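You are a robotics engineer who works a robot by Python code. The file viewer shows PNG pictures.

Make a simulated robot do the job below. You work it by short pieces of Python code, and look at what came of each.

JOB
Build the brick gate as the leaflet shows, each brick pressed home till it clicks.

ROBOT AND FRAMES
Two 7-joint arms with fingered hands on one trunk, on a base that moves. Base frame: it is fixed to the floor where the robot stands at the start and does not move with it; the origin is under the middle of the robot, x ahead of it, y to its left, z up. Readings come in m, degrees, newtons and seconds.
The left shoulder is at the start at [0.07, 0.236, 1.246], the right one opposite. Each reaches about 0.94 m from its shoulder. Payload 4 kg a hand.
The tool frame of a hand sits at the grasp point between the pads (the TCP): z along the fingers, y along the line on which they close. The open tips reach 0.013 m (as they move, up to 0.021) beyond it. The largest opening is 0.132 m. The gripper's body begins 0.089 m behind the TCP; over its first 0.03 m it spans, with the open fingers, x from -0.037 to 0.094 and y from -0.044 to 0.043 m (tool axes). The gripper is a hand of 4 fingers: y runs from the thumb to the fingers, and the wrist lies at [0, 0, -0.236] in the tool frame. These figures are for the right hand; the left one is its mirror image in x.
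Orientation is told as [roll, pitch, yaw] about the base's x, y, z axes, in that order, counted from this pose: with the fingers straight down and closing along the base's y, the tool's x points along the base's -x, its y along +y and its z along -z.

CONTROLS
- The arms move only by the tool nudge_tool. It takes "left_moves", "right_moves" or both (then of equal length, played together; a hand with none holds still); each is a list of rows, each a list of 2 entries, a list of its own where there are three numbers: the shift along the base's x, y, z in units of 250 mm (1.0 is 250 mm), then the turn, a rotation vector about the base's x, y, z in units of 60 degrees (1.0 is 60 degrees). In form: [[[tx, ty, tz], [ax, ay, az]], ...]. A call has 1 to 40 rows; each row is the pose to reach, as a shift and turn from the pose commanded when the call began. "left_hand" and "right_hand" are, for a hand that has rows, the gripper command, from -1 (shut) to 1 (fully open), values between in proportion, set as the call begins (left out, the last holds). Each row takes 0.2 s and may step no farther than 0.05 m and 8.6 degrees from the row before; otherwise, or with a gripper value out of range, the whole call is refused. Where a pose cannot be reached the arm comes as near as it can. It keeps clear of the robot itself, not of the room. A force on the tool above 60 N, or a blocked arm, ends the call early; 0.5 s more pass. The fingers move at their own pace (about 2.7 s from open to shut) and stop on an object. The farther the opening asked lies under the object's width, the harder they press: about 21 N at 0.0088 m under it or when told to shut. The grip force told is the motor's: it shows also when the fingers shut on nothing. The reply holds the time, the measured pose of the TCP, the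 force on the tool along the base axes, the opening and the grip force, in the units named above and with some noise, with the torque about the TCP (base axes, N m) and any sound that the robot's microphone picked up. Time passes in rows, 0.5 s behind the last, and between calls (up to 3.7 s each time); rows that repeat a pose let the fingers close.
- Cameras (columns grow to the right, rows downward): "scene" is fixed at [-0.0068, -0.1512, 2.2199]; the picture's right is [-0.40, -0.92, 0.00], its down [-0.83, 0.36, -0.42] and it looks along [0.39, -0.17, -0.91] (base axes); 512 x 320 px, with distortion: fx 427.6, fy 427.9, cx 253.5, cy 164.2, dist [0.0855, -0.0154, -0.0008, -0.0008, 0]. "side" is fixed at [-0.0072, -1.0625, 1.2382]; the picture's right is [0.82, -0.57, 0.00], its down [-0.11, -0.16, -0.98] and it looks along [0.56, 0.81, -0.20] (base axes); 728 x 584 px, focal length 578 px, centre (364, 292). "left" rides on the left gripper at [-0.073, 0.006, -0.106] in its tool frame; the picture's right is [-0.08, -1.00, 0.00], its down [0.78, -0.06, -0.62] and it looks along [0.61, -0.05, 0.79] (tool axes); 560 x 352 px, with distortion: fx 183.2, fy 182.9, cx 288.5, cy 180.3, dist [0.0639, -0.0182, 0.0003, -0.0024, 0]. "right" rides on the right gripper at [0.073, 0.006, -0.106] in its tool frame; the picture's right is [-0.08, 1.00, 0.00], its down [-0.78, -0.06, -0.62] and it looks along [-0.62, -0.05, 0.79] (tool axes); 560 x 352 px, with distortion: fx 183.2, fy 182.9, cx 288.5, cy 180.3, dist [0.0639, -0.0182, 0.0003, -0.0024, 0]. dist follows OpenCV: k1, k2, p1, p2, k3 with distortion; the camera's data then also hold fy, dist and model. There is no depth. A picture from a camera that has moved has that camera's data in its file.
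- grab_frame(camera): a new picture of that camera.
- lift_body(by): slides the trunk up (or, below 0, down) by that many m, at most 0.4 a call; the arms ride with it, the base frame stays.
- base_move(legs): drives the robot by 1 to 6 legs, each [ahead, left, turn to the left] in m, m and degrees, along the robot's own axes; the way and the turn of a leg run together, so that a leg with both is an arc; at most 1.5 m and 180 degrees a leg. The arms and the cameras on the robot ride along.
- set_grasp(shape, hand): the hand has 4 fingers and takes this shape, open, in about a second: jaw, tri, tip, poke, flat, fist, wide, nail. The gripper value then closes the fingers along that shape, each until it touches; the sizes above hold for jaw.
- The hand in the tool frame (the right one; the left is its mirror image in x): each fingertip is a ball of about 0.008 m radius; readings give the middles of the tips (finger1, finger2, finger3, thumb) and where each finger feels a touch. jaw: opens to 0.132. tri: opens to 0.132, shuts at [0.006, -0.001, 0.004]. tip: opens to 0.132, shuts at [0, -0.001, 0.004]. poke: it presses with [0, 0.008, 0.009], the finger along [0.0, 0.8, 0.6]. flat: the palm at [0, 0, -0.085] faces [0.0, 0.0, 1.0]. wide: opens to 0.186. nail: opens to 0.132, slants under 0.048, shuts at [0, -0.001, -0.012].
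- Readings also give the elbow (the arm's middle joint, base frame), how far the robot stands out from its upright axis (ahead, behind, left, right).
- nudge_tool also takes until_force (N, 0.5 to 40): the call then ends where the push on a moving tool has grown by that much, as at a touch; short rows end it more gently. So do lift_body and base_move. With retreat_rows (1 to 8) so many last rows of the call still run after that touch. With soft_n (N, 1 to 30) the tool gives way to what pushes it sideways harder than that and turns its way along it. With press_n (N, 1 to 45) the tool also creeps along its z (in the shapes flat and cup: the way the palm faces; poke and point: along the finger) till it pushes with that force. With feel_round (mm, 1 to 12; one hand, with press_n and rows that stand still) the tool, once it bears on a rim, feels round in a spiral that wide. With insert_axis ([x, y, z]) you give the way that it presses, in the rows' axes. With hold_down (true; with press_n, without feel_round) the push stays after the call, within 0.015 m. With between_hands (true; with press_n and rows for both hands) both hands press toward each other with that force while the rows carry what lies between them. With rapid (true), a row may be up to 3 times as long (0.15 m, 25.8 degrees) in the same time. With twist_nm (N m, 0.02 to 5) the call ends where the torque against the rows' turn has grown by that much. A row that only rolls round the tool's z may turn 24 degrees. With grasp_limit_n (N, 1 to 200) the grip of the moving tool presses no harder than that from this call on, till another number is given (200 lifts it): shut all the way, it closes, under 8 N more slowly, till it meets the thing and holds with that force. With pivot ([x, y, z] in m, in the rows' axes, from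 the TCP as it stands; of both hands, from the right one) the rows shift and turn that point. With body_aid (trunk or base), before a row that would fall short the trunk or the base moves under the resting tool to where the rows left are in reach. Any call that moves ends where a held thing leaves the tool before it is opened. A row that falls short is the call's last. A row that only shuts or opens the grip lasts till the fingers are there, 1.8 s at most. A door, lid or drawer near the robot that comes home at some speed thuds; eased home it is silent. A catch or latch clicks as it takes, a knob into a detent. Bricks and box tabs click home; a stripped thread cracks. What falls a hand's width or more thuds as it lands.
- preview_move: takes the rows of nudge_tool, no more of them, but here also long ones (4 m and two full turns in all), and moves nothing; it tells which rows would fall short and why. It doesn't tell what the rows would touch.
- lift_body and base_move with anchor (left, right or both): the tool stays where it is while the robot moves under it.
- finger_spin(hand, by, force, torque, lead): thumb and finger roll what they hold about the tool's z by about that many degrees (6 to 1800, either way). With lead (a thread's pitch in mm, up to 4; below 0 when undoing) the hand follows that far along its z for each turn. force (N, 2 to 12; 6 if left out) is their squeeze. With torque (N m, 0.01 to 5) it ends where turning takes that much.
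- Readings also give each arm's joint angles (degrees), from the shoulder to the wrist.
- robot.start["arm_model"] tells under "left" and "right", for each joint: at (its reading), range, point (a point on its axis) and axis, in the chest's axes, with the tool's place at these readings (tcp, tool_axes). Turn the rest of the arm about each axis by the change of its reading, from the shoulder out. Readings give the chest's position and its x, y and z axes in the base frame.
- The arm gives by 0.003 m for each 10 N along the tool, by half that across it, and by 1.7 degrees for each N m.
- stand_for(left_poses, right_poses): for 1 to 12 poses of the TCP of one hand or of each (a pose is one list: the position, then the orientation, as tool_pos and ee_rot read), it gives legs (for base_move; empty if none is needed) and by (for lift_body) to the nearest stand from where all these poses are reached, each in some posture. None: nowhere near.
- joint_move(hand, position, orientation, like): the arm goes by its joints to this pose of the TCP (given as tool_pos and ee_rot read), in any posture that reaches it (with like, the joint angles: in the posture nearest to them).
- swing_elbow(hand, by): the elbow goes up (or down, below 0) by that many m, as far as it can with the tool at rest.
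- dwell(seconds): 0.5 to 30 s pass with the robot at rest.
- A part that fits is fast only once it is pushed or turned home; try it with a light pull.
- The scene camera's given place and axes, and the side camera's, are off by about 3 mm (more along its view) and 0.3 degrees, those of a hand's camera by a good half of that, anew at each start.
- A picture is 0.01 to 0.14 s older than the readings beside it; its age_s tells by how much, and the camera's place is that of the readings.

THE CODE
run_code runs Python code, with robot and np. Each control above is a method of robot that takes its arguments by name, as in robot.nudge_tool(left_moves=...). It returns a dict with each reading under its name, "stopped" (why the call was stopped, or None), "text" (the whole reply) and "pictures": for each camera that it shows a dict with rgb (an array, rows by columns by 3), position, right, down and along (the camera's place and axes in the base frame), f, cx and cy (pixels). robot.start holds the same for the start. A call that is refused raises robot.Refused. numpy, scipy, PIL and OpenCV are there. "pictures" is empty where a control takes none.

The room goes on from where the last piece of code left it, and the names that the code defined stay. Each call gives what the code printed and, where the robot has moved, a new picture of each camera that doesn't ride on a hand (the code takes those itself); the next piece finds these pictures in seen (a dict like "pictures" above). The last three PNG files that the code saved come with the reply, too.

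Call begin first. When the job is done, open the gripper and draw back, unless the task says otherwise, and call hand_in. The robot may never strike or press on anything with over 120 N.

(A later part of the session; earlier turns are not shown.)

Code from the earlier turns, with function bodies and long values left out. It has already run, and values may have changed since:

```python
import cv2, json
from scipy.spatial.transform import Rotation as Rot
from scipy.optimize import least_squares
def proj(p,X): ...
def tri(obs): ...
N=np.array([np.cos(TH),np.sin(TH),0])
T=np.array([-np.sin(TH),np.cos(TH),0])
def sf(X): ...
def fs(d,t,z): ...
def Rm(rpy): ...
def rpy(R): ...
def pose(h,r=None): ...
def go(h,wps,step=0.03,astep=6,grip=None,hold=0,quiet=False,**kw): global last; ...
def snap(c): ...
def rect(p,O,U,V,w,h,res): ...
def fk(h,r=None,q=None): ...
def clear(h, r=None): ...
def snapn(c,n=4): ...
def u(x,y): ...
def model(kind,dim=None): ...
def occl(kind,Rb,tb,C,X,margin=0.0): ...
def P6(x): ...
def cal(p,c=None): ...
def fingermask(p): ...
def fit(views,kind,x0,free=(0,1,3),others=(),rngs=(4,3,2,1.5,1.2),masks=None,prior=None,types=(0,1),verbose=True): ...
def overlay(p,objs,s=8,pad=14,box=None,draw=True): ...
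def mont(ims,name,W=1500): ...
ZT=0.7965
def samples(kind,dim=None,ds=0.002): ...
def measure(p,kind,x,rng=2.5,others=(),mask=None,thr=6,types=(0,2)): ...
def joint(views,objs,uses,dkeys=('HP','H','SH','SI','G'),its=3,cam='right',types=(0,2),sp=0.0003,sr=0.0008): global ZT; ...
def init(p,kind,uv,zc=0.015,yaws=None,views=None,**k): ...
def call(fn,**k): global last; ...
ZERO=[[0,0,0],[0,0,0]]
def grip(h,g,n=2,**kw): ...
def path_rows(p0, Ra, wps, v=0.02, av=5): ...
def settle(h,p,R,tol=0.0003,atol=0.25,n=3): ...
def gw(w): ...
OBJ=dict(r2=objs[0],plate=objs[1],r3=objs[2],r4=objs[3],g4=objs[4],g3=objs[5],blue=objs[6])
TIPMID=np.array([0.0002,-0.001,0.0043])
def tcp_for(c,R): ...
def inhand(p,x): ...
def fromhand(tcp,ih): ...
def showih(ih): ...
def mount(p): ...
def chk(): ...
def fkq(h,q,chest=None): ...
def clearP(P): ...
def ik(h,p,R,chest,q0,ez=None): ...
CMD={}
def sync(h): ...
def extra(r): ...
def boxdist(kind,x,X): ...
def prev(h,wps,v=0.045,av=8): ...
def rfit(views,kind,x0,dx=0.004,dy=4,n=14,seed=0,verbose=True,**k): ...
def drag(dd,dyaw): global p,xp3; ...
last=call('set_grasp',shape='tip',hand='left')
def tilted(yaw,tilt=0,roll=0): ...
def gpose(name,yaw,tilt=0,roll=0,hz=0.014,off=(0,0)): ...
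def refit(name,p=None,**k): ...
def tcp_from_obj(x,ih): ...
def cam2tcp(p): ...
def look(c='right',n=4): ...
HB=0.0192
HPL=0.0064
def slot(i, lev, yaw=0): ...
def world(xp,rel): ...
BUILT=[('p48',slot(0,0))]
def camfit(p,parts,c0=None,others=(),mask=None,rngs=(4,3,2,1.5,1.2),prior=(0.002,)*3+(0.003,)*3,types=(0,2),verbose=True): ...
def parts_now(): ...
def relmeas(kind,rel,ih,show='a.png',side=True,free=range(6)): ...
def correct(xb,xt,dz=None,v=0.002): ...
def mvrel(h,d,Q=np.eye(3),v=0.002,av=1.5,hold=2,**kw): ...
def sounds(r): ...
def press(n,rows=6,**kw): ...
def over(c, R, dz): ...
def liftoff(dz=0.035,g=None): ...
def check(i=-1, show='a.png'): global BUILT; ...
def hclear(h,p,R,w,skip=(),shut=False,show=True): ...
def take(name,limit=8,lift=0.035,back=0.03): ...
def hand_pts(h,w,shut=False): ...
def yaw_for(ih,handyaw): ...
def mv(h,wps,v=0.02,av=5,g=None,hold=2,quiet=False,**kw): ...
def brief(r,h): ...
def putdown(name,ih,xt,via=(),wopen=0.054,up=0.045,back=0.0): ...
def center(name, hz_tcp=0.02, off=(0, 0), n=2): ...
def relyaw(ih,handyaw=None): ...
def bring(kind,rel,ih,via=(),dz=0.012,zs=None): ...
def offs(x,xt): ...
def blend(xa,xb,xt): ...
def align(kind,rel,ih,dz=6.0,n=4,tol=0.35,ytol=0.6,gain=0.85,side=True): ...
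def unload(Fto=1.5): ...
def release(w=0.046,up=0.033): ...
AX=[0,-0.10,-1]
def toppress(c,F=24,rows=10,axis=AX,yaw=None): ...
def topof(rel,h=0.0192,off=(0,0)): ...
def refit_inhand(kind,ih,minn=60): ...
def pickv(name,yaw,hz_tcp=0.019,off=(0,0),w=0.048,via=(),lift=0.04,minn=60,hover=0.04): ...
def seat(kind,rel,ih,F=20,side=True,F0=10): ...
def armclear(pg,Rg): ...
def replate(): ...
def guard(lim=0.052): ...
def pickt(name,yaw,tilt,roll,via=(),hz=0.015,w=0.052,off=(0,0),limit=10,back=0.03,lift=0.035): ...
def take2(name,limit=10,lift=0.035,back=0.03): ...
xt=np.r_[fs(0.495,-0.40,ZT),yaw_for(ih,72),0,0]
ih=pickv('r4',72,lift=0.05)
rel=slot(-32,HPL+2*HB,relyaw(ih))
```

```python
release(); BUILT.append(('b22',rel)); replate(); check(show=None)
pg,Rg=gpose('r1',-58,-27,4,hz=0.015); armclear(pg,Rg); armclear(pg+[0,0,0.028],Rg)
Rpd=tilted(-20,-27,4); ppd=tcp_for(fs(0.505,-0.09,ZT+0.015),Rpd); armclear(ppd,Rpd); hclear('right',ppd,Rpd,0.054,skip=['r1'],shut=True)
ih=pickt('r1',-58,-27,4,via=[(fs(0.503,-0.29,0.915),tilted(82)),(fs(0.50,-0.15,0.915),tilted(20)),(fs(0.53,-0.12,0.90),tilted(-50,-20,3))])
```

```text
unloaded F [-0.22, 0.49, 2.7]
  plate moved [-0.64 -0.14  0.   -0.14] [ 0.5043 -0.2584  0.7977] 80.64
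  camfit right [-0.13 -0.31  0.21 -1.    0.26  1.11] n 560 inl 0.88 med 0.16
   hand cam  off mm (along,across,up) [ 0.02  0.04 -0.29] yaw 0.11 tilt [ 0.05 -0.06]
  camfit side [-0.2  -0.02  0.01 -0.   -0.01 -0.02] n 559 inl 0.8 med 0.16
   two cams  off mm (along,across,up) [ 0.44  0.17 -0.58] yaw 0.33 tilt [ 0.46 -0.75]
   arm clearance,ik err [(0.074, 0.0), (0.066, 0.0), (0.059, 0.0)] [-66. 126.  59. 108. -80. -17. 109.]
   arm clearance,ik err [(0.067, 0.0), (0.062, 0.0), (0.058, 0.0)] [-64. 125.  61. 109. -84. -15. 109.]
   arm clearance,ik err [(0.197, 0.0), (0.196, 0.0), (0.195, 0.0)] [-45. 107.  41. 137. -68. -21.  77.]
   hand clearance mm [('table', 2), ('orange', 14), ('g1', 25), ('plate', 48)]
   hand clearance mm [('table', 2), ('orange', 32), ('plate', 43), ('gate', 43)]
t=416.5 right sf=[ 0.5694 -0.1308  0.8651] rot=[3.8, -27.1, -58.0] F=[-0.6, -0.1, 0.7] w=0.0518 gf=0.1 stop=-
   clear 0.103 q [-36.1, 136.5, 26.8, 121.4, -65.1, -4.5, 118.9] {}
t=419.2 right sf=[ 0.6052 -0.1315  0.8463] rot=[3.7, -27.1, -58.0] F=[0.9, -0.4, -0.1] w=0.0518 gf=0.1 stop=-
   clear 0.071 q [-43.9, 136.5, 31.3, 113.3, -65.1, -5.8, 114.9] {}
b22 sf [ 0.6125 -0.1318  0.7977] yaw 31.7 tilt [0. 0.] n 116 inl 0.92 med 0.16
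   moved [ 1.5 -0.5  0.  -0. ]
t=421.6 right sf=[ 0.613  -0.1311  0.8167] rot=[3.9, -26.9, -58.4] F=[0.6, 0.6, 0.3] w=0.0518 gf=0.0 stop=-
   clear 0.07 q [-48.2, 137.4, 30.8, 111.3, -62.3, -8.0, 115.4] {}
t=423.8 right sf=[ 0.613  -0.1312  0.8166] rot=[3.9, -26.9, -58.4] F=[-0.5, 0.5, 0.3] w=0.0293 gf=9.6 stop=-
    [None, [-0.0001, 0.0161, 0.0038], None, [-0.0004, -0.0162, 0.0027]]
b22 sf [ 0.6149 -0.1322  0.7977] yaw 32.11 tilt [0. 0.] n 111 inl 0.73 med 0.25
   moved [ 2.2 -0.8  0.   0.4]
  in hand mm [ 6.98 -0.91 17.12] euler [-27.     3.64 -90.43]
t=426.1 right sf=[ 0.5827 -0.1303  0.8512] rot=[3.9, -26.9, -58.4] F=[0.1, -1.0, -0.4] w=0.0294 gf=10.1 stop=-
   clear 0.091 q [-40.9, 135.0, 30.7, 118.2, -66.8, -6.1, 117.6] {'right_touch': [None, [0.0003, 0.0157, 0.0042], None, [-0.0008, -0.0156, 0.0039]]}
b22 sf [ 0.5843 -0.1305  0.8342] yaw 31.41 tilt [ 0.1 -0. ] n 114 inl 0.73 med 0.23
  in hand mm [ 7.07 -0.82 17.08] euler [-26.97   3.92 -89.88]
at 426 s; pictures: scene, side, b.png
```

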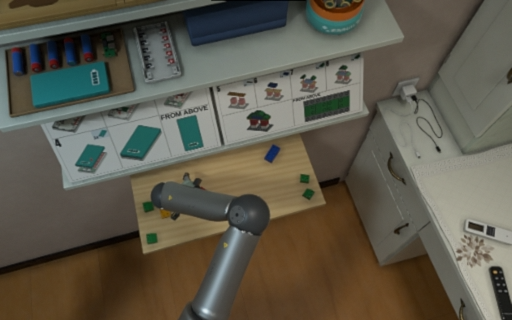

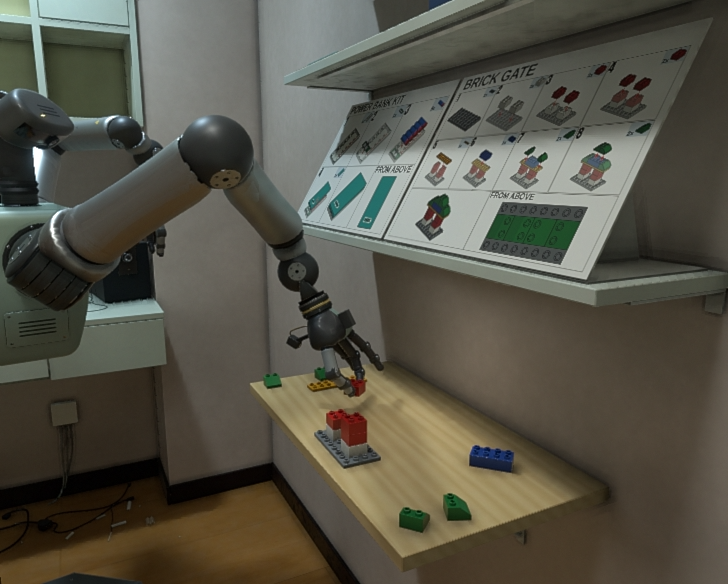

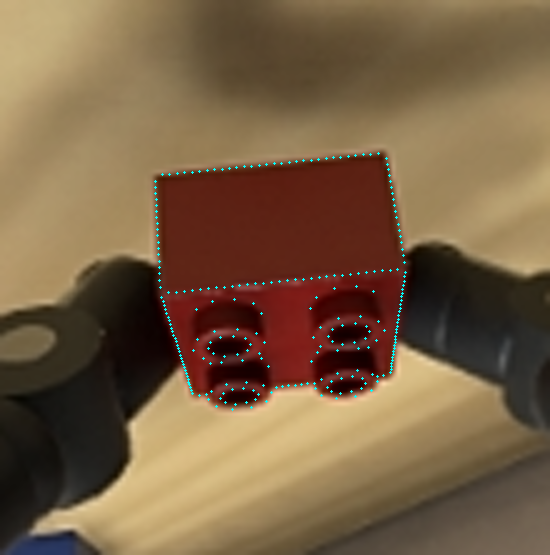

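```python
xt=np.r_[fs(0.50,-0.10,ZT),yaw_for(ih,-14),0,0]
putdown('r1',ih,xt,via=[(fs(0.55,-0.11,0.865),tilted(-40,-27,4))])
ih=pickv('r1',76,via=[(fs(0.50,-0.10,0.875),tilted(10,-5,0))],lift=0.05); del OBJ['r1']
rel=slot(32,HPL+2*HB,relyaw(ih)); bring('b22',rel,ih)
ok=seat('b22',rel,ih)
```

```text
hand clearance mm [('table', 1), ('orange', 22), ('plate', 37), ('gate', 37)]
t=428.8 right sf=[ 0.499  -0.0995  0.8506] rot=[4.2, -26.9, -14.2] F=[0.6, 0.2, -0.4] w=0.0292 gf=10.0 stop=-
   clear 0.194 q [-18.6, 105.5, 20.9, 139.1, -66.4, -13.1, 68.1] {'right_touch': [None, [-0.0002, 0.0148, 0.0038], None, [0.0, -0.0158, 0.0031]]}
t=432.4 right sf=[ 0.4973 -0.1008  0.8167] rot=[4.0, -26.9, -14.1] F=[-0.2, 0.1, 1.2] w=0.0292 gf=10.1 stop=stopped in row 7 (right hand): the force on the tool changed by as muc
   clear 0.207 q [-24.4, 105.3, 18.8, 138.4, -61.2, -19.0, 66.0] {'right_touch': [None, [0.0005, 0.0151, 0.0047], None, [0.0004, -0.0162, 0.0032]]}
t=436.5 right sf=[ 0.4991 -0.0993  0.8621] rot=[4.0, -26.8, -14.2] F=[0.6, 0.4, -0.1] w=0.0534 gf=0.0 stop=-
   clear 0.189 q [-16.7, 106.5, 20.9, 139.3, -67.1, -11.2, 69.1] {}
   hand clearance mm [('table', 6), ('gate', 63), ('plate', 83), ('orange', 88)]
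t=440.2 right sf=[ 0.4993 -0.0986  0.8567] rot=[-0.2, -0.2, 76.2] F=[-0.3, 0.3, 0.1] w=0.0482 gf=0.1 stop=-
   clear 0.087 q [-29.1, 131.1, 21.4, 118.6, -59.4, 23.4, -22.7] {}
b22 sf [ 0.4985 -0.1004  0.7977] yaw 75.91 tilt [0. 0.] n 122 inl 0.99 med 0.1
   moved [-1.5 -0.2  0.   0. ]
b22 sf [ 0.4978 -0.1007  0.7977] yaw 76.16 tilt [0. 0.] n 113 inl 0.92 med 0.21
   moved [-0.7 -0.2  0.   0.3]
   center shift [-0.7 -0.3 -0. ] [-0.1  0.2  0.2]
b22 sf [ 0.4988 -0.1009  0.7977] yaw 76.07 tilt [0. 0.] n 119 inl 0.9 med 0.21
   moved [ 0.9 -0.3  0.  -0.1]
   center shift [-0.3  0.5 -0.2] [-0.1  0.3 -0. ]
t=445.7 right sf=[ 0.4977 -0.1009  0.8181] rot=[-0.2, -0.2, 76.1] F=[-0.3, 0.0, 0.4] w=0.0274 gf=20.9 stop=-
    [None, [0.0, 0.0166, 0.005], None, [0.0005, -0.0153, 0.0027]]
b22 sf [ 0.4973 -0.1002  0.7977] yaw 76.3 tilt [0. 0.] n 115 inl 0.8 med 0.21
   moved [-1.3  1.   0.   0.2]
  in hand mm [-0.83  1.46 17.97] euler [-0.27  0.18 -0.2 ]
b22 sf [ 0.4963 -0.0983  0.8483] yaw 76.35 tilt [0.03 0.01] n 117 inl 0.74 med 0.21
  in hand mm [-0.87  1.46 17.97] euler [-0.27  0.18 -0.24]
   hand clearance mm [('gate', 4), ('table', 52), ('blue', 192), ('g4', 198)]
   arm clearance,ik err [(0.073, 0.0), (0.073, 0.0), (0.074, 0.01)] [-26. 114.  26. 102. -84.  20. -57.]
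t=452.5 right sf=[ 0.5054 -0.2276  0.8716] rot=[0.2, 0.0, 80.1] F=[-0.3, 0.7, -0.5] w=0.0277 gf=21.1 stop=-
   clear 0.077 q [-18.2, 124.5, 5.9, 106.7, -65.1, 26.6, -50.2] {'right_touch': [None, [-0.0004, 0.0172, 0.0047], None, [-0.0005, -0.0152, 0.0036]]}
  camfit right [-0.58  1.37  0.85 -3.36  1.72  0.71] n 397 inl 0.83 med 0.19
   hand cam  off mm (along,across,up) [ 0.32 -0.45 10.03] yaw 0.0 tilt [0.49 0.01]
  camfit side [-0.16 -0.08 -0.1  -0.01 -0.02 -0.02] n 630 inl 0.8 med 0.16
   two cams  off mm (along,across,up) [ 0.   -0.43 10.52] yaw 0.05 tilt [0.49 0.01]
  => off [ 0.08 -0.44 10.52  0.03]
  camfit right [-0.26  1.32  0.75 -3.4   1.91 -0.2 ] n 386 inl 0.82 med 0.21
   hand cam  off mm (along,across,up) [-0.24 -0.3   5.76] yaw -0.04 tilt [0.36 0.03]
  camfit side [-0.16 -0.05 -0.07 -0.02 -0.02 -0.02] n 620 inl 0.79 med 0.17
   two cams  off mm (along,across,up) [-0.39 -0.29  5.99] yaw 0.0 tilt [0.36 0.03]
  => off [-0.35 -0.3   5.99 -0.02]
  camfit right [ 0.07  1.    0.35 -2.71 -1.02  1.43] n 390 inl 0.81 med 0.21
   hand cam  off mm (along,across,up) [ 0.64 -0.75  5.66] yaw -0.04 tilt [0.42 0.04]
  camfit side [-0.17 -0.07 -0.1  -0.02 -0.02 -0.02] n 627 inl 0.8 med 0.16
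   two cams  off mm (along,across,up) [ 0.55 -0.75  5.8 ] yaw -0.16 tilt [0.42 0.04]
  => off [ 0.57 -0.75  5.8  -0.1 ]
  camfit right [-0.3   0.42  0.33 -1.96 -0.82  1.09] n 393 inl 0.83 med 0.19
   hand cam  off mm (along,across,up) [-0.27  0.33  5.64] yaw 0.06 tilt [0.39 0.02]
  camfit side [-0.16 -0.05 -0.07 -0.02 -0.02 -0.02] n 615 inl 0.79 med 0.17
   two cams  off mm (along,across,up) [-0.39  0.36  5.87] yaw 0.1 tilt [0.39 0.02]
  => off [-0.36  0.34  5.87  0.08]
  camfit right [-0.35 -0.01  0.53 -2.84  0.17  1.38] n 396 inl 0.81 med 0.19
   hand cam  off mm (along,across,up) [0.47 0.   6.56] yaw -0.03 tilt [0.42 0.07]
  camfit side [-0.17 -0.06 -0.08 -0.02 -0.02 -0.02] n 626 inl 0.8 med 0.17
   two cams  off mm (along,across,up) [ 0.31 -0.    6.8 ] yaw -0.06 tilt [0.42 0.07]
  => off [ 0.35  0.    6.8  -0.04]
t=459.5 right sf=[ 0.5042 -0.2272  0.8633] rot=[0.2, 0.0, 80.1] F=[-0.2, -0.8, 0.1] w=0.0278 gf=20.5 stop=stopped in row 10 (right hand): the force on the tool changed by as mu
   clear 0.078 q [-18.9, 124.0, 5.7, 106.9, -64.5, 25.7, -50.0] {'right_touch': [None, [0.0005, 0.0178, 0.0049], None, [0.0, -0.0154, 0.0026]]}
t=460.9 right sf=[ 0.5066 -0.2267  0.8621] rot=[0.1, 0.0, 80.2] F=[-2.0, 0.7, 8.6] w=0.0279 gf=20.5 stop=-
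    [-1.43, -0.49, 7.6] [0.0, 0.04, 0.05] {'right_touch': [None, [0.0, 0.017, 0.0046], None, [0.0, -0.0149, 0.0033]]} SOUND []
  camfit right [ 0.45  0.2   0.42 -2.37  3.3  -2.11] n 371 inl 0.82 med 0.18
   hand cam  off mm (along,across,up) [ 0.97 -0.05  0.42] yaw -0.36 tilt [0.37 0.04]
  camfit side [-0.01 -0.13 -0.2  -0.03 -0.04 -0.03] n 611 inl 0.8 med 0.19
   two cams  off mm (along,across,up) [ 0.38 -0.06  1.3 ] yaw -0.14 tilt [0.37 0.04]
t=462.7 right sf=[ 0.5077 -0.2283  0.8583] rot=[0.0, 0.1, 80.1] F=[-1.9, -0.1, 22.1] w=0.0297 gf=21.1 stop=-
    [-2.28, -0.23, 16.44] [0.01, 0.16, -0.04] {'right_touch': [None, [0.0006, 0.0182, 0.0043], None, [-0.0001, -0.0141, 0.002]], 'heard': 'click'} SOUND ['heard: click']
  camfit right [-0.37 -0.02  1.   -0.59  3.55 -1.15] n 342 inl 0.76 med 0.2
   hand cam  off mm (along,across,up) [ 1.68 -0.52 -3.16] yaw -0.25 tilt [0.22 0.19]
  camfit side [-0.03 -0.12 -0.19 -0.03 -0.04 -0.03] n 597 inl 0.81 med 0.19
   two cams  off mm (along,across,up) [-0.11 -0.04 -0.52] yaw -0.12 tilt [0.22 0.19]
SEAT [-0.1105 -0.0424 -0.5242 -0.1173] True
at 463 s; pictures: scene, side, b.png, a.png
```

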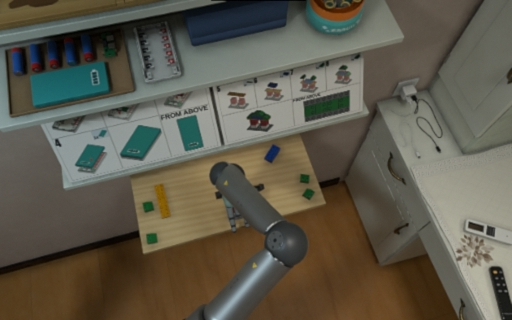

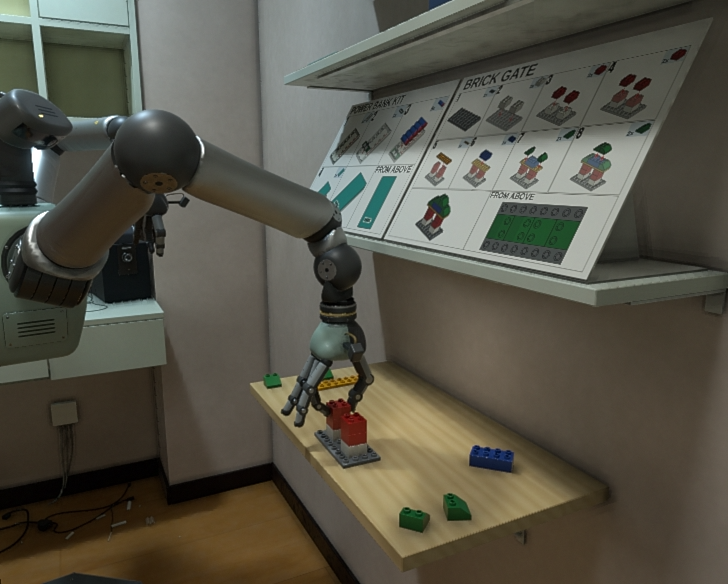

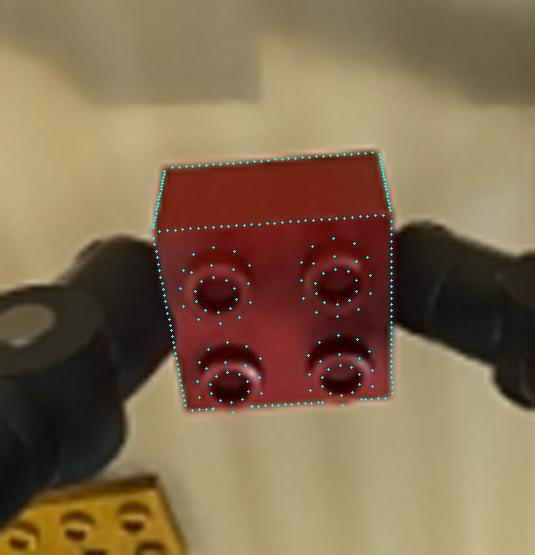

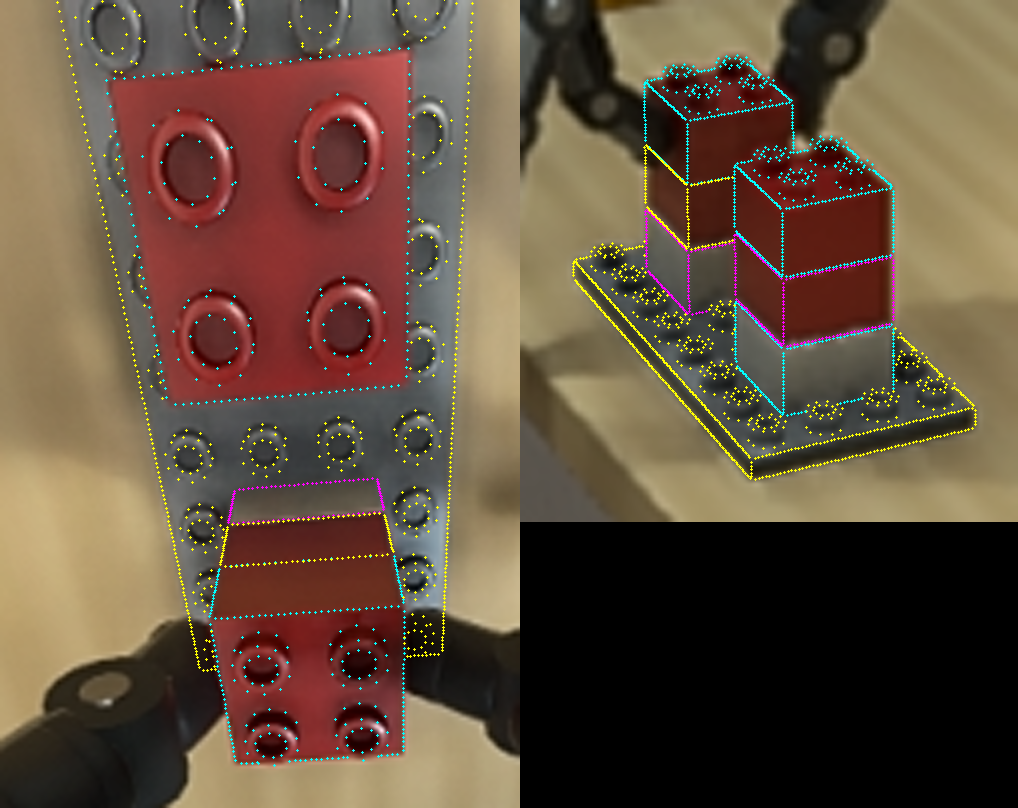

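```python
release(); BUILT.append(('b22',rel)); replate(); check(show=None)
offo=(0.050,0)
pg,Rg=gpose('orange',174,15,1,hz=0.0115,off=offo); print(sf(pg)); o=hclear('right',pg,Rg,0.044,skip=['orange'],shut=True); armclear(pg,Rg); armclear(pg+[0,0,0.028],Rg)
mv('right',[(fs(0.503,-0.225,0.915),tilted(82)),(fs(0.50,-0.10,0.915),tilted(110,3)),(fs(0.51,0.0,0.885),Rg)],av=7,g=gw(0.044))
mv('right',[(pg+[0,0,0.028],Rg)],v=0.01,until_force=8); guard()
p=refit('orange',dx=0.004,dy=2); refit('g2',p); refit('g1',p); mont([overlay(p,[OBJ['orange'],OBJ['g2'],OBJ['g1']],s=4,pad=30)],'a.png')
```

```text
unloaded F [0.08, 1.3, 2.41]
  plate moved [ 0.62 -1.43  0.   -0.67] [ 0.5051 -0.2598  0.7977] 79.97
  camfit right [ 0.34 -0.12 -0.73 -2.46 -0.7   0.33] n 445 inl 0.86 med 0.18
   hand cam  off mm (along,across,up) [-0.76  0.15  0.69] yaw -0.27 tilt [-0.03 -0.14]
  camfit side [ 0.83  0.15 -0.13 -0.01  0.01 -0.01] n 600 inl 0.83 med 0.18
   two cams  off mm (along,across,up) [ 0.07  0.15 -0.76] yaw -0.01 tilt [ 0.11 -0.34]
[0.5578 0.0081 0.8134]
   hand clearance mm [('table', -1), ('g2', 17), ('g1', 41), ('plate', 93)]
   arm clearance,ik err [(0.102, 0.0), (0.098, 0.0), (0.095, 0.0)] [ -66.  129.   63.  118.  -72.   -5. -109.]
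   arm clearance,ik err [(0.093, 0.0), (0.092, 0.0), (0.091, 0.0)] [ -66.  128.   69.  118.  -78.   -2. -109.]
t=473.0 right sf=[ 0.5086 -0.0011  0.8859] rot=[1.0, 15.0, 173.9] F=[-0.2, -0.6, 0.4] w=0.044 gf=0.1 stop=-
   clear 0.131 q [-33.3, 135.5, 38.1, 130.5, -59.5, 8.9, -99.1] {}
t=476.3 right sf=[0.5576 0.0087 0.8416] rot=[1.0, 14.9, 173.9] F=[0.0, -0.7, 0.4] w=0.044 gf=0.1 stop=-
   clear 0.097 q [-45.7, 137.9, 41.1, 120.5, -57.8, 4.3, -103.8] {}
p28 sf [0.6107 0.0093 0.7977] yaw 173.76 tilt [0. 0.] n 262 inl 0.89 med 0.17
   moved [ 1.4 -1.5  0.  -0.1]
slope sf [0.6005 0.0589 0.7977] yaw -94.55 tilt [0. 0.] n 96 inl 0.9 med 0.16
   moved [ 1.7 -2.5  0.   0.2]
slope sf [0.4855 0.0662 0.7977] yaw -100.35 tilt [0. 0.] n 101 inl 0.85 med 0.17
   moved [ 0.7 -1.6  0.   0.4]
at 476 s; pictures: scene, side, a.png
```

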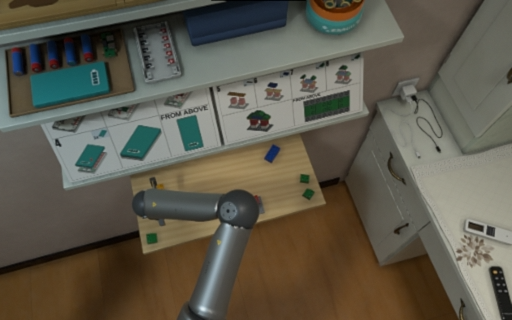

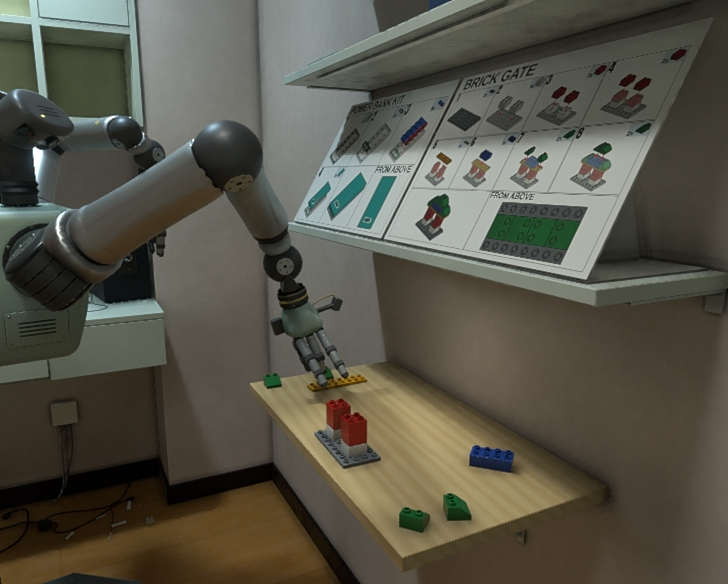

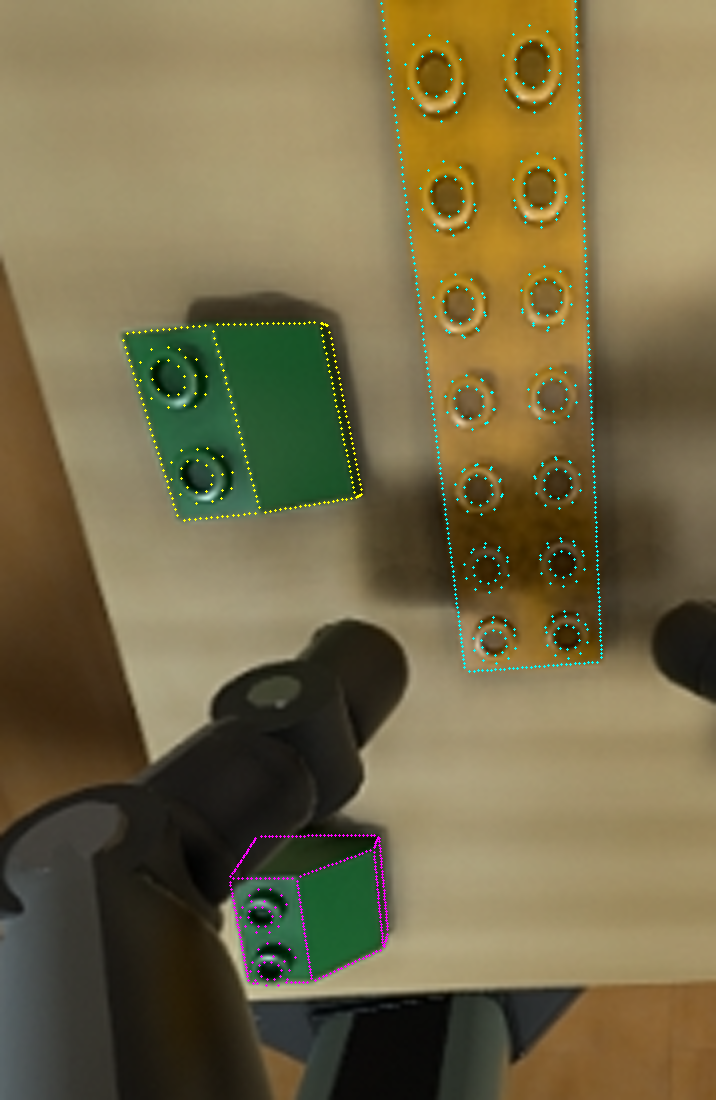

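```python
def unload(Fto=1.5):
    for i in range(3):
        r=call('dwell',seconds=0.5); F=r['right_mean force'][2]
        if F<Fto+1.5: break
        d=-np.array(AX)*(F-Fto)*0.00048
        call('nudge_tool',right_moves=[[list(d*s/0.25),[0,0,0]] for s in (0.33,0.66,1,1)])
    sync('right'); print('   unloaded F',r['right_mean force'])
pg,Rg=gpose('orange',174,15,1,hz=0.0115,off=(0.048,0))
mv('right',[(pg+[0,0,0.006],Rg)],v=0.006,until_force=4,quiet=True)
r=mv('right',[(pg-[0,0,0.005],Rg)],v=0.001,until_force=2)
r=grip('right',-1,n=4,grasp_limit_n=12); brief(r,'right'); print(r.get('right_touch'),r['right_fingertips'],r['right_mean force'])
p=refit('orange',dx=0.004,dy=2); ih=inhand(p,OBJ['orange'][1]); showih(ih); mont([overlay(p,[OBJ['orange']],s=4,pad=50)],'a.png')
```

```text
t=480.0 right sf=[0.5611 0.0083 0.8146] rot=[0.9, 14.9, 173.9] F=[-0.2, -0.9, 0.4] w=0.0439 gf=0.0 stop=stopped in row 7 (right hand): the force on the tool changed by as muc
   clear 0.099 q [-48.9, 138.5, 39.7, 119.4, -55.3, 1.4, -104.3] {}
t=482.3 right sf=[0.5609 0.0079 0.8181] rot=[0.9, 15.0, 173.8] F=[-0.4, 0.0, 4.4] w=0.0192 gf=12.2 stop=-
[None, [-0.0013, 0.0128, 0.013], None, [0.0004, -0.0178, 0.0121]] [[0.0232, 0.0876, -0.0012], [-0.0002, 0.0153, 0.0038], [-0.0236, 0.0881, -0.0012], [0.0007, -0.0174, 0.0024]] [-0.03, -0.66, 2.26]
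p28 sf [0.6117 0.0104 0.7977] yaw 173.97 tilt [0. 0.] n 204 inl 0.86 med 0.22
   moved [1.1 0.9 0.  0.2]
  in hand mm [43.   -2.79 30.5 ] euler [  0.95 -15.01  -0.37]
at 482 s; pictures: scene, side, a.png
```

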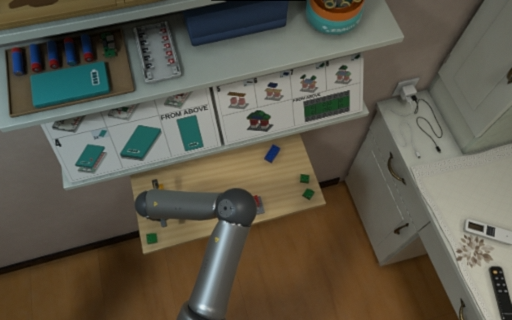

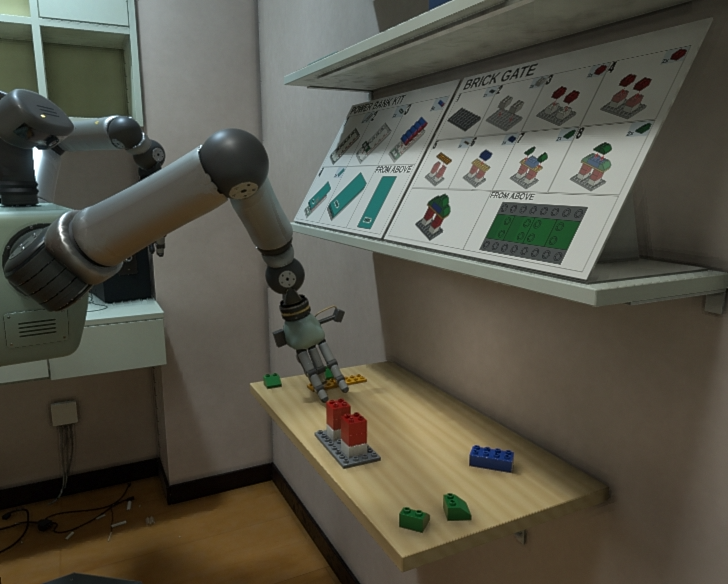

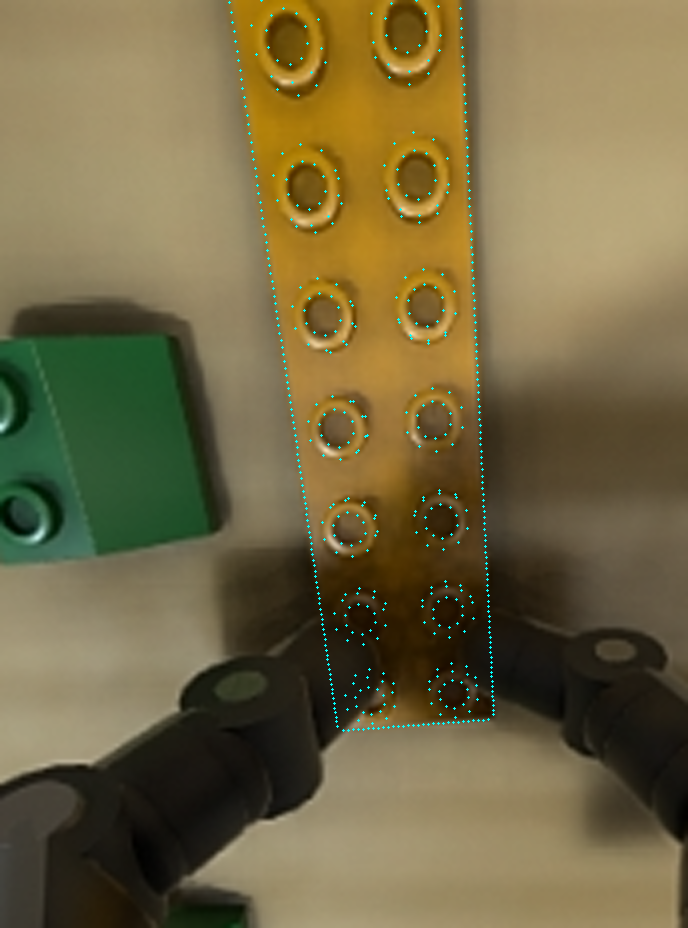

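```python
def dragobj(name,dd,dyaw,piv=None,dz=0):
    kind,x=OBJ[name]; tp,Rt=CMD['right']; Q=Rot.from_euler('z',dyaw,degrees=True).as_matrix(); c=(tp+Rt@TIPMID) if piv is None else piv
    r=mv('right',[(c+dd+Q@(tp-c)+[0,0,dz],Q@Rt)],v=0.005,av=3,hold=3); print('   F',r['right_mean force'])
    y=x.copy(); y[:3]=c+dd+Q@(x[:3]-c); y[2]=ZT; y[3]+=dyaw; OBJ[name]=(kind,y); return refit(name,dx=0.005,dy=6,n=12)
p=dragobj('orange',-0.03*N-0.005*T,0)
p=dragobj('orange',-0.04*N-0.025*T,-15)
mont([overlay(p,[OBJ['orange']],s=3,pad=50)],'a.png')
```

```text
t=484.9 right sf=[0.533  0.0018 0.8176] rot=[0.8, 15.2, 173.8] F=[1.1, 1.3, 5.0] w=0.0183 gf=11.6 stop=-
   clear 0.127 q [-46.3, 136.0, 38.7, 125.6, -56.1, -0.6, -101.8] {'right_touch': [None, [-0.0012, 0.0123, 0.0129], None, [-0.0005, -0.0191, 0.0121]]}
   F [1.08, 0.51, 4.15]
p28 sf [0.5817 0.006  0.7977] yaw 173.68 tilt [0. 0.] n 219 inl 0.74 med 0.24
   moved [ 0.1  0.6  0.  -0.3]
t=488.0 right sf=[ 0.4911 -0.0222  0.8173] rot=[0.7, 15.2, 158.7] F=[1.2, 0.1, 3.9] w=0.0183 gf=11.6 stop=-
   clear 0.163 q [-43.3, 134.1, 37.3, 133.2, -60.7, -2.8, -82.8] {'right_touch': [None, [-0.0009, 0.0121, 0.0135], None, [-0.0006, -0.0194, 0.0126]]}
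   F [1.02, 0.39, 3.57]
p28 sf [ 0.5409 -0.0302  0.7977] yaw 158.45 tilt [0. 0.] n 223 inl 0.81 med 0.23
   moved [ 0.5  1.5  0.  -0.2]
at 488 s; pictures: scene, side, a.png
```

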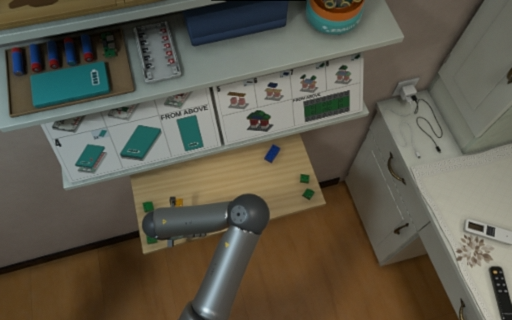

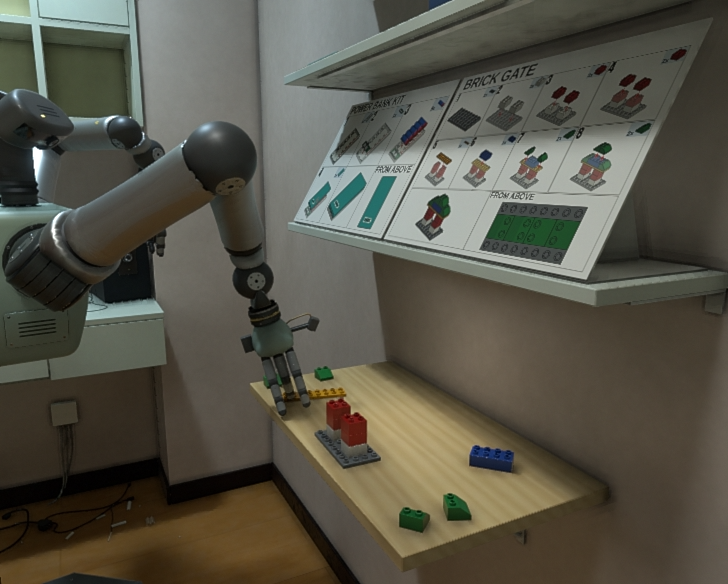

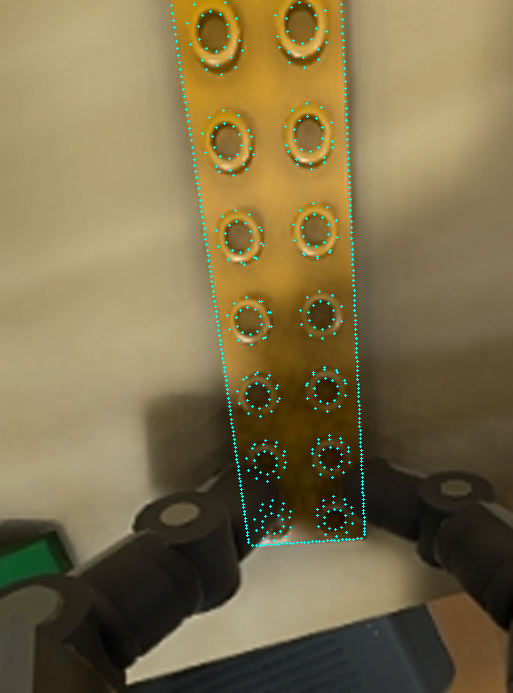

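```python
p=dragobj('orange',-0.005*T,-38)
p=dragobj('orange',-0.004*T,82-OBJ['orange'][1][3])
r=grip('right',gw(0.046),n=3); sync('right'); mvrel('right',[0,0,0.05],v=0.008)
x=OBJ['orange'][1]; mv('right',[(x[:3]+[0,0,0.07],tilted(x[3]))])
p=refit('orange',dx=0.004,dy=3)
call('set_grasp',shape='nail',hand='right')
for w in (0.05,0.042,0.034,0.028,0.02):
    r=grip('right',gw(w),n=3); print(w,r['right_gripper_width'],r['right_fingertips'])
    if w==0.034: q=look(); ps=look('side')
r=grip('right',gw(0.042),n=3)
mont([cv2.resize(q['rgb'][90:260,170:420],None,fx=4,fy=4,interpolation=cv2.INTER_CUBIC),cv2.resize(ps['rgb'][320:440,240:360],None,fx=6,fy=6,interpolation=cv2.INTER_CUBIC)],'a.png',W=1800)
```

```text
t=491.7 right sf=[ 0.49   -0.0258  0.8173] rot=[0.8, 15.0, 121.2] F=[-0.5, 1.2, 3.9] w=0.0182 gf=11.7 stop=-
   clear 0.141 q [-47.9, 141.7, 41.5, 127.6, -67.6, 4.4, -43.5] {'right_touch': [None, [-0.0021, 0.0118, 0.0126], None, [0.0004, -0.0189, 0.0112]]}
   F [-1.21, 0.64, 4.65]
p28 sf [ 0.5247 -0.0628  0.7977] yaw 121.34 tilt [0. 0.] n 212 inl 0.89 med 0.16
   moved [-0.3  0.2  0.   0.9]
t=495.6 right sf=[ 0.4912 -0.0289  0.8179] rot=[0.9, 15.0, 81.6] F=[-1.0, 0.1, 4.5] w=0.018 gf=11.9 stop=-
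   clear 0.102 q [-51.9, 144.9, 43.8, 118.1, -72.4, 15.7, -10.4] {'right_touch': [None, [-0.0016, 0.0122, 0.0133], None, [-0.0003, -0.019, 0.0121]]}
   F [-0.55, 1.39, 3.79]
p28 sf [ 0.4945 -0.0772  0.7977] yaw 81.72 tilt [0. 0.] n 221 inl 0.78 med 0.2
   moved [ 0.6  1.7  0.  -0.3]
t=500.1 right sf=[ 0.4906 -0.0299  0.8656] rot=[1.2, 15.0, 81.5] F=[0.0, -1.6, 0.1] w=0.0469 gf=0.1 stop=-
   clear 0.089 q [-45.6, 144.8, 44.8, 118.4, -75.6, 21.9, -12.3] {}
t=501.8 right sf=[ 0.4943 -0.0775  0.8659] rot=[0.0, 0.2, 81.8] F=[-0.3, 0.1, 0.0] w=0.0469 gf=0.0 stop=-
   clear 0.089 q [-37.1, 125.8, 37.1, 119.1, -70.8, 21.0, -27.0] {}
p28 sf [ 0.4951 -0.077   0.7977] yaw 80.99 tilt [0. 0.] n 322 inl 0.9 med 0.15
   moved [ 0.6  0.1  0.  -0.7]
0.05 0.0504 [[0.0228, 0.1007, -0.0093], [0.0001, 0.0334, -0.0099], [-0.0231, 0.1006, -0.0098], [0.0003, -0.0333, -0.0105]]
0.042 0.0404 [[0.0233, 0.1021, -0.0123], [0.0001, 0.0289, -0.011], [-0.0227, 0.1022, -0.0122], [0.0001, -0.0302, -0.0127]]
0.034 0.0339 [[0.0225, 0.1009, -0.0106], [-0.0001, 0.0255, -0.0107], [-0.0227, 0.1022, -0.0122], [0.0006, -0.0273, -0.0133]]
0.028 0.0269 [[0.0233, 0.103, -0.012], [0.0002, 0.021, -0.0108], [-0.0227, 0.0983, -0.0081], [0.0, -0.0226, -0.0135]]
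0.02 0.0196 [[0.0225, 0.1013, -0.0128], [-0.0001, 0.0178, -0.0107], [-0.0232, 0.1011, -0.0103], [-0.0003, -0.019, -0.0124]]
at 513 s; pictures: scene, side, a.png
```

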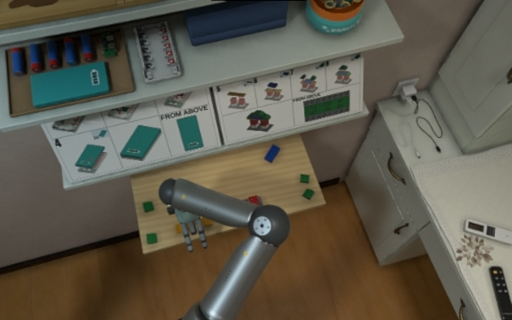

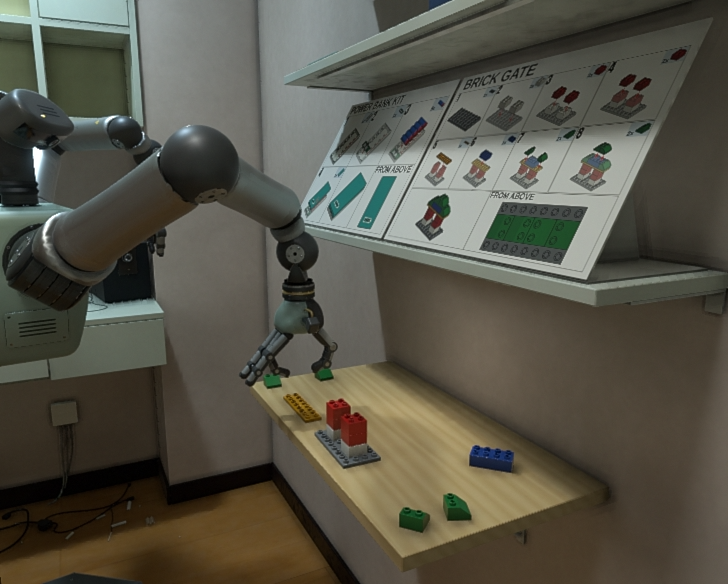

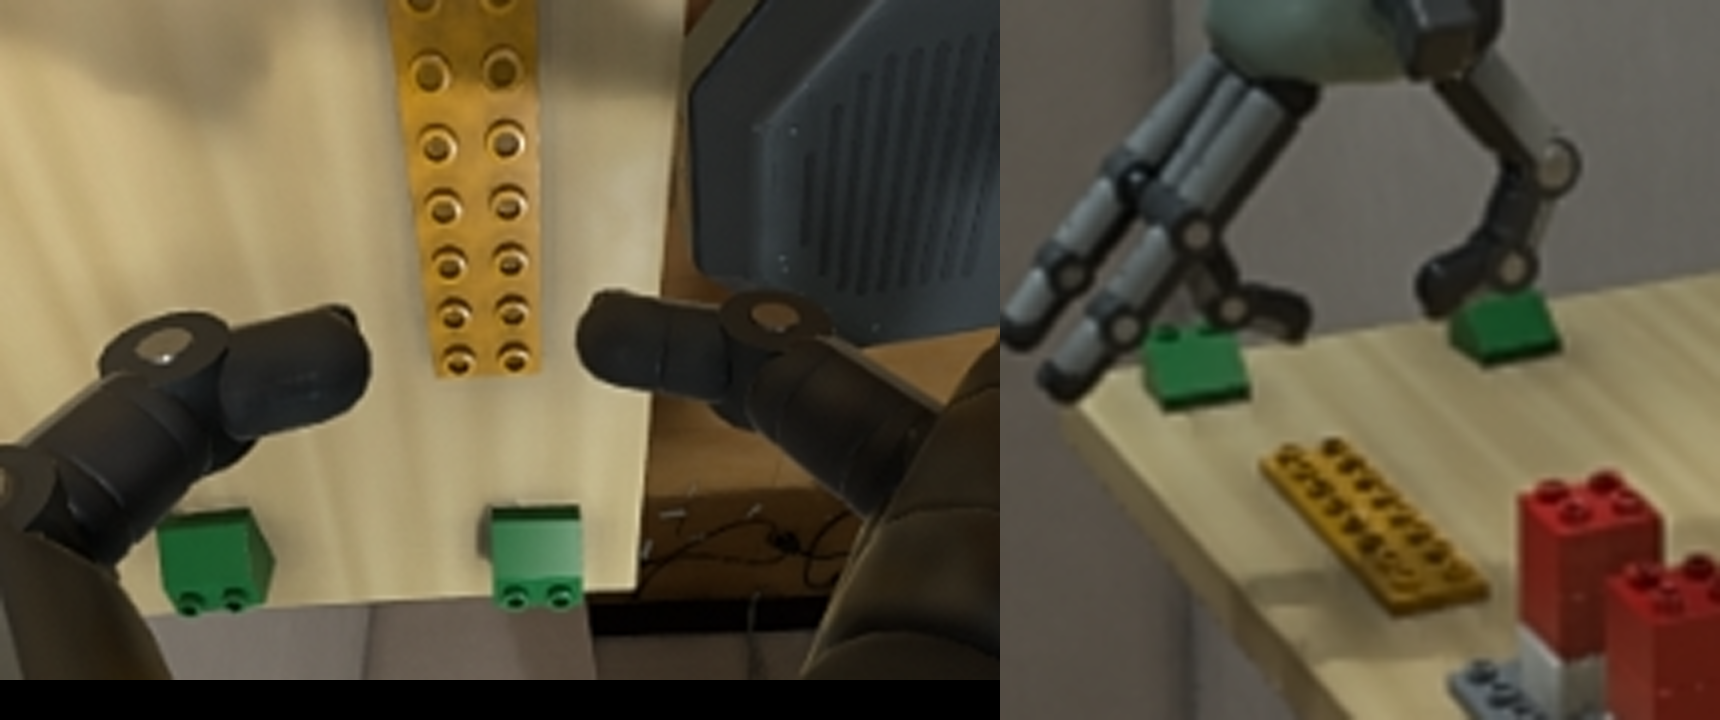

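```python
x=OBJ['orange'][1]; Rg=tilted(x[3]); pg=x[:3]-Rg@[0.0002,-0.0007,0]
mv('right',[(pg+[0,0,0.016],Rg)],v=0.008,until_force=4)
p=refit('orange',dx=0.002,dy=1,n=5); x=OBJ['orange'][1]; ih=inhand(p,x); showih(ih)
d=p['tcp'][1]@np.array([ih[1][0]-0.0002,ih[1][1]+0.0007,0]); mvrel('right',d,quiet=True)
r=mvrel('right',[0,0,-0.024],v=0.0015,until_force=2.5); assert r['stopped']
r=press(3,rows=4); print(r['right_fingertips'])
r=call('nudge_tool',right_moves=[ZERO]*8,right_hand=-1,grasp_limit_n=5,press_n=3); sync('right'); brief(r,'right'); print(r.get('right_touch'),r['right_fingertips'],r['right_mean force'])
p=refit('orange',dx=0.003,dy=2,n=8); ih=inhand(p,OBJ['orange'][1]); showih(ih); im1=overlay(p,[OBJ['orange']],s=3,pad=50)
r=mvrel('right',[0,0,0.012],v=0.003); print(r['right_fingertips'])
p=look(); ps=look('side',6); xh=fromhand(p['tcp'],ih)
mont([im1,overlay(p,[('p28',xh)],s=3,pad=50),overlay(ps,[('p28',xh)],s=8,pad=20,draw=False)],'a.png',W=1800)
```

```text
t=515.7 right sf=[ 0.4941 -0.0764  0.8117] rot=[0.1, 0.3, 81.3] F=[0.0, -0.8, 0.3] w=0.0393 gf=0.0 stop=-
   clear 0.102 q [-43.5, 125.9, 34.9, 119.5, -65.1, 14.7, -25.4] {}
p28 sf [ 0.4952 -0.0779  0.7977] yaw 80.83 tilt [0. 0.] n 319 inl 0.93 med 0.15
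   moved [-0.1 -0.9  0.  -0.2]
  in hand mm [ 0.74 -1.2  14.48] euler [ 0.03 -0.18  0.34]
t=519.7 right sf=[ 0.4942 -0.0779  0.7965] rot=[0.1, 0.3, 81.4] F=[-0.1, -0.6, 0.0] w=0.0396 gf=0.1 stop=stopped in row 14 (right hand): the force on the tool changed by as mu
   clear 0.103 q [-45.6, 126.2, 34.3, 119.0, -63.3, 13.0, -25.4] {}
t=520.6 right sf=[ 0.4948 -0.078   0.7963] rot=[0.1, 0.3, 81.4] F=[0.0, 1.0, 2.9] w=0.0413 gf=0.0 stop=-
    [-0.49, 0.11, 2.29] [0.0, 0.05, -0.01] {'right_touch': [None, [-0.0001, 0.0242, -0.0026], None, None]} SOUND []
[[0.0225, 0.1013, -0.0128], [-0.0001, 0.0289, -0.0108], [-0.0232, 0.1011, -0.0103], [-0.0004, -0.031, -0.0128]]
t=522.8 right sf=[ 0.4962 -0.0772  0.797 ] rot=[0.0, 0.3, 81.3] F=[0.1, 0.1, 3.5] w=0.0265 gf=4.9 stop=-
[None, [-0.0002, 0.0136, -0.0097], None, [-0.0003, -0.0182, -0.0097]] [[0.0232, 0.0899, -0.0017], [-0.0006, 0.0207, -0.0112], [-0.0233, 0.0873, -0.0005], [-0.0005, -0.0239, -0.0133]] [0.09, -0.23, 2.59]
p28 sf [ 0.4974 -0.0776  0.7977] yaw 80.99 tilt [0. 0.] n 310 inl 0.88 med 0.19
   moved [ 2.2 -0.   0.   0.2]
  in hand mm [ 0.5  -1.36 -2.26] euler [-0.07 -0.23  0.3 ]
t=524.8 right sf=[ 0.4953 -0.078   0.8077] rot=[0.1, 0.3, 81.3] F=[-0.2, 0.0, -0.4] w=0.0255 gf=4.8 stop=-
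   clear 0.101 q [-44.1, 126.2, 34.3, 119.0, -64.2, 14.3, -25.6] {'right_touch': [None, [0.0003, 0.0137, -0.0041], None, [0.0006, -0.0183, -0.0036]]}
[[0.0236, 0.0864, -0.0003], [0.0001, 0.0192, -0.0119], [-0.0225, 0.083, 0.0017], [-0.0005, -0.0239, -0.0133]]
at 525 s; pictures: scene, side, a.png
```

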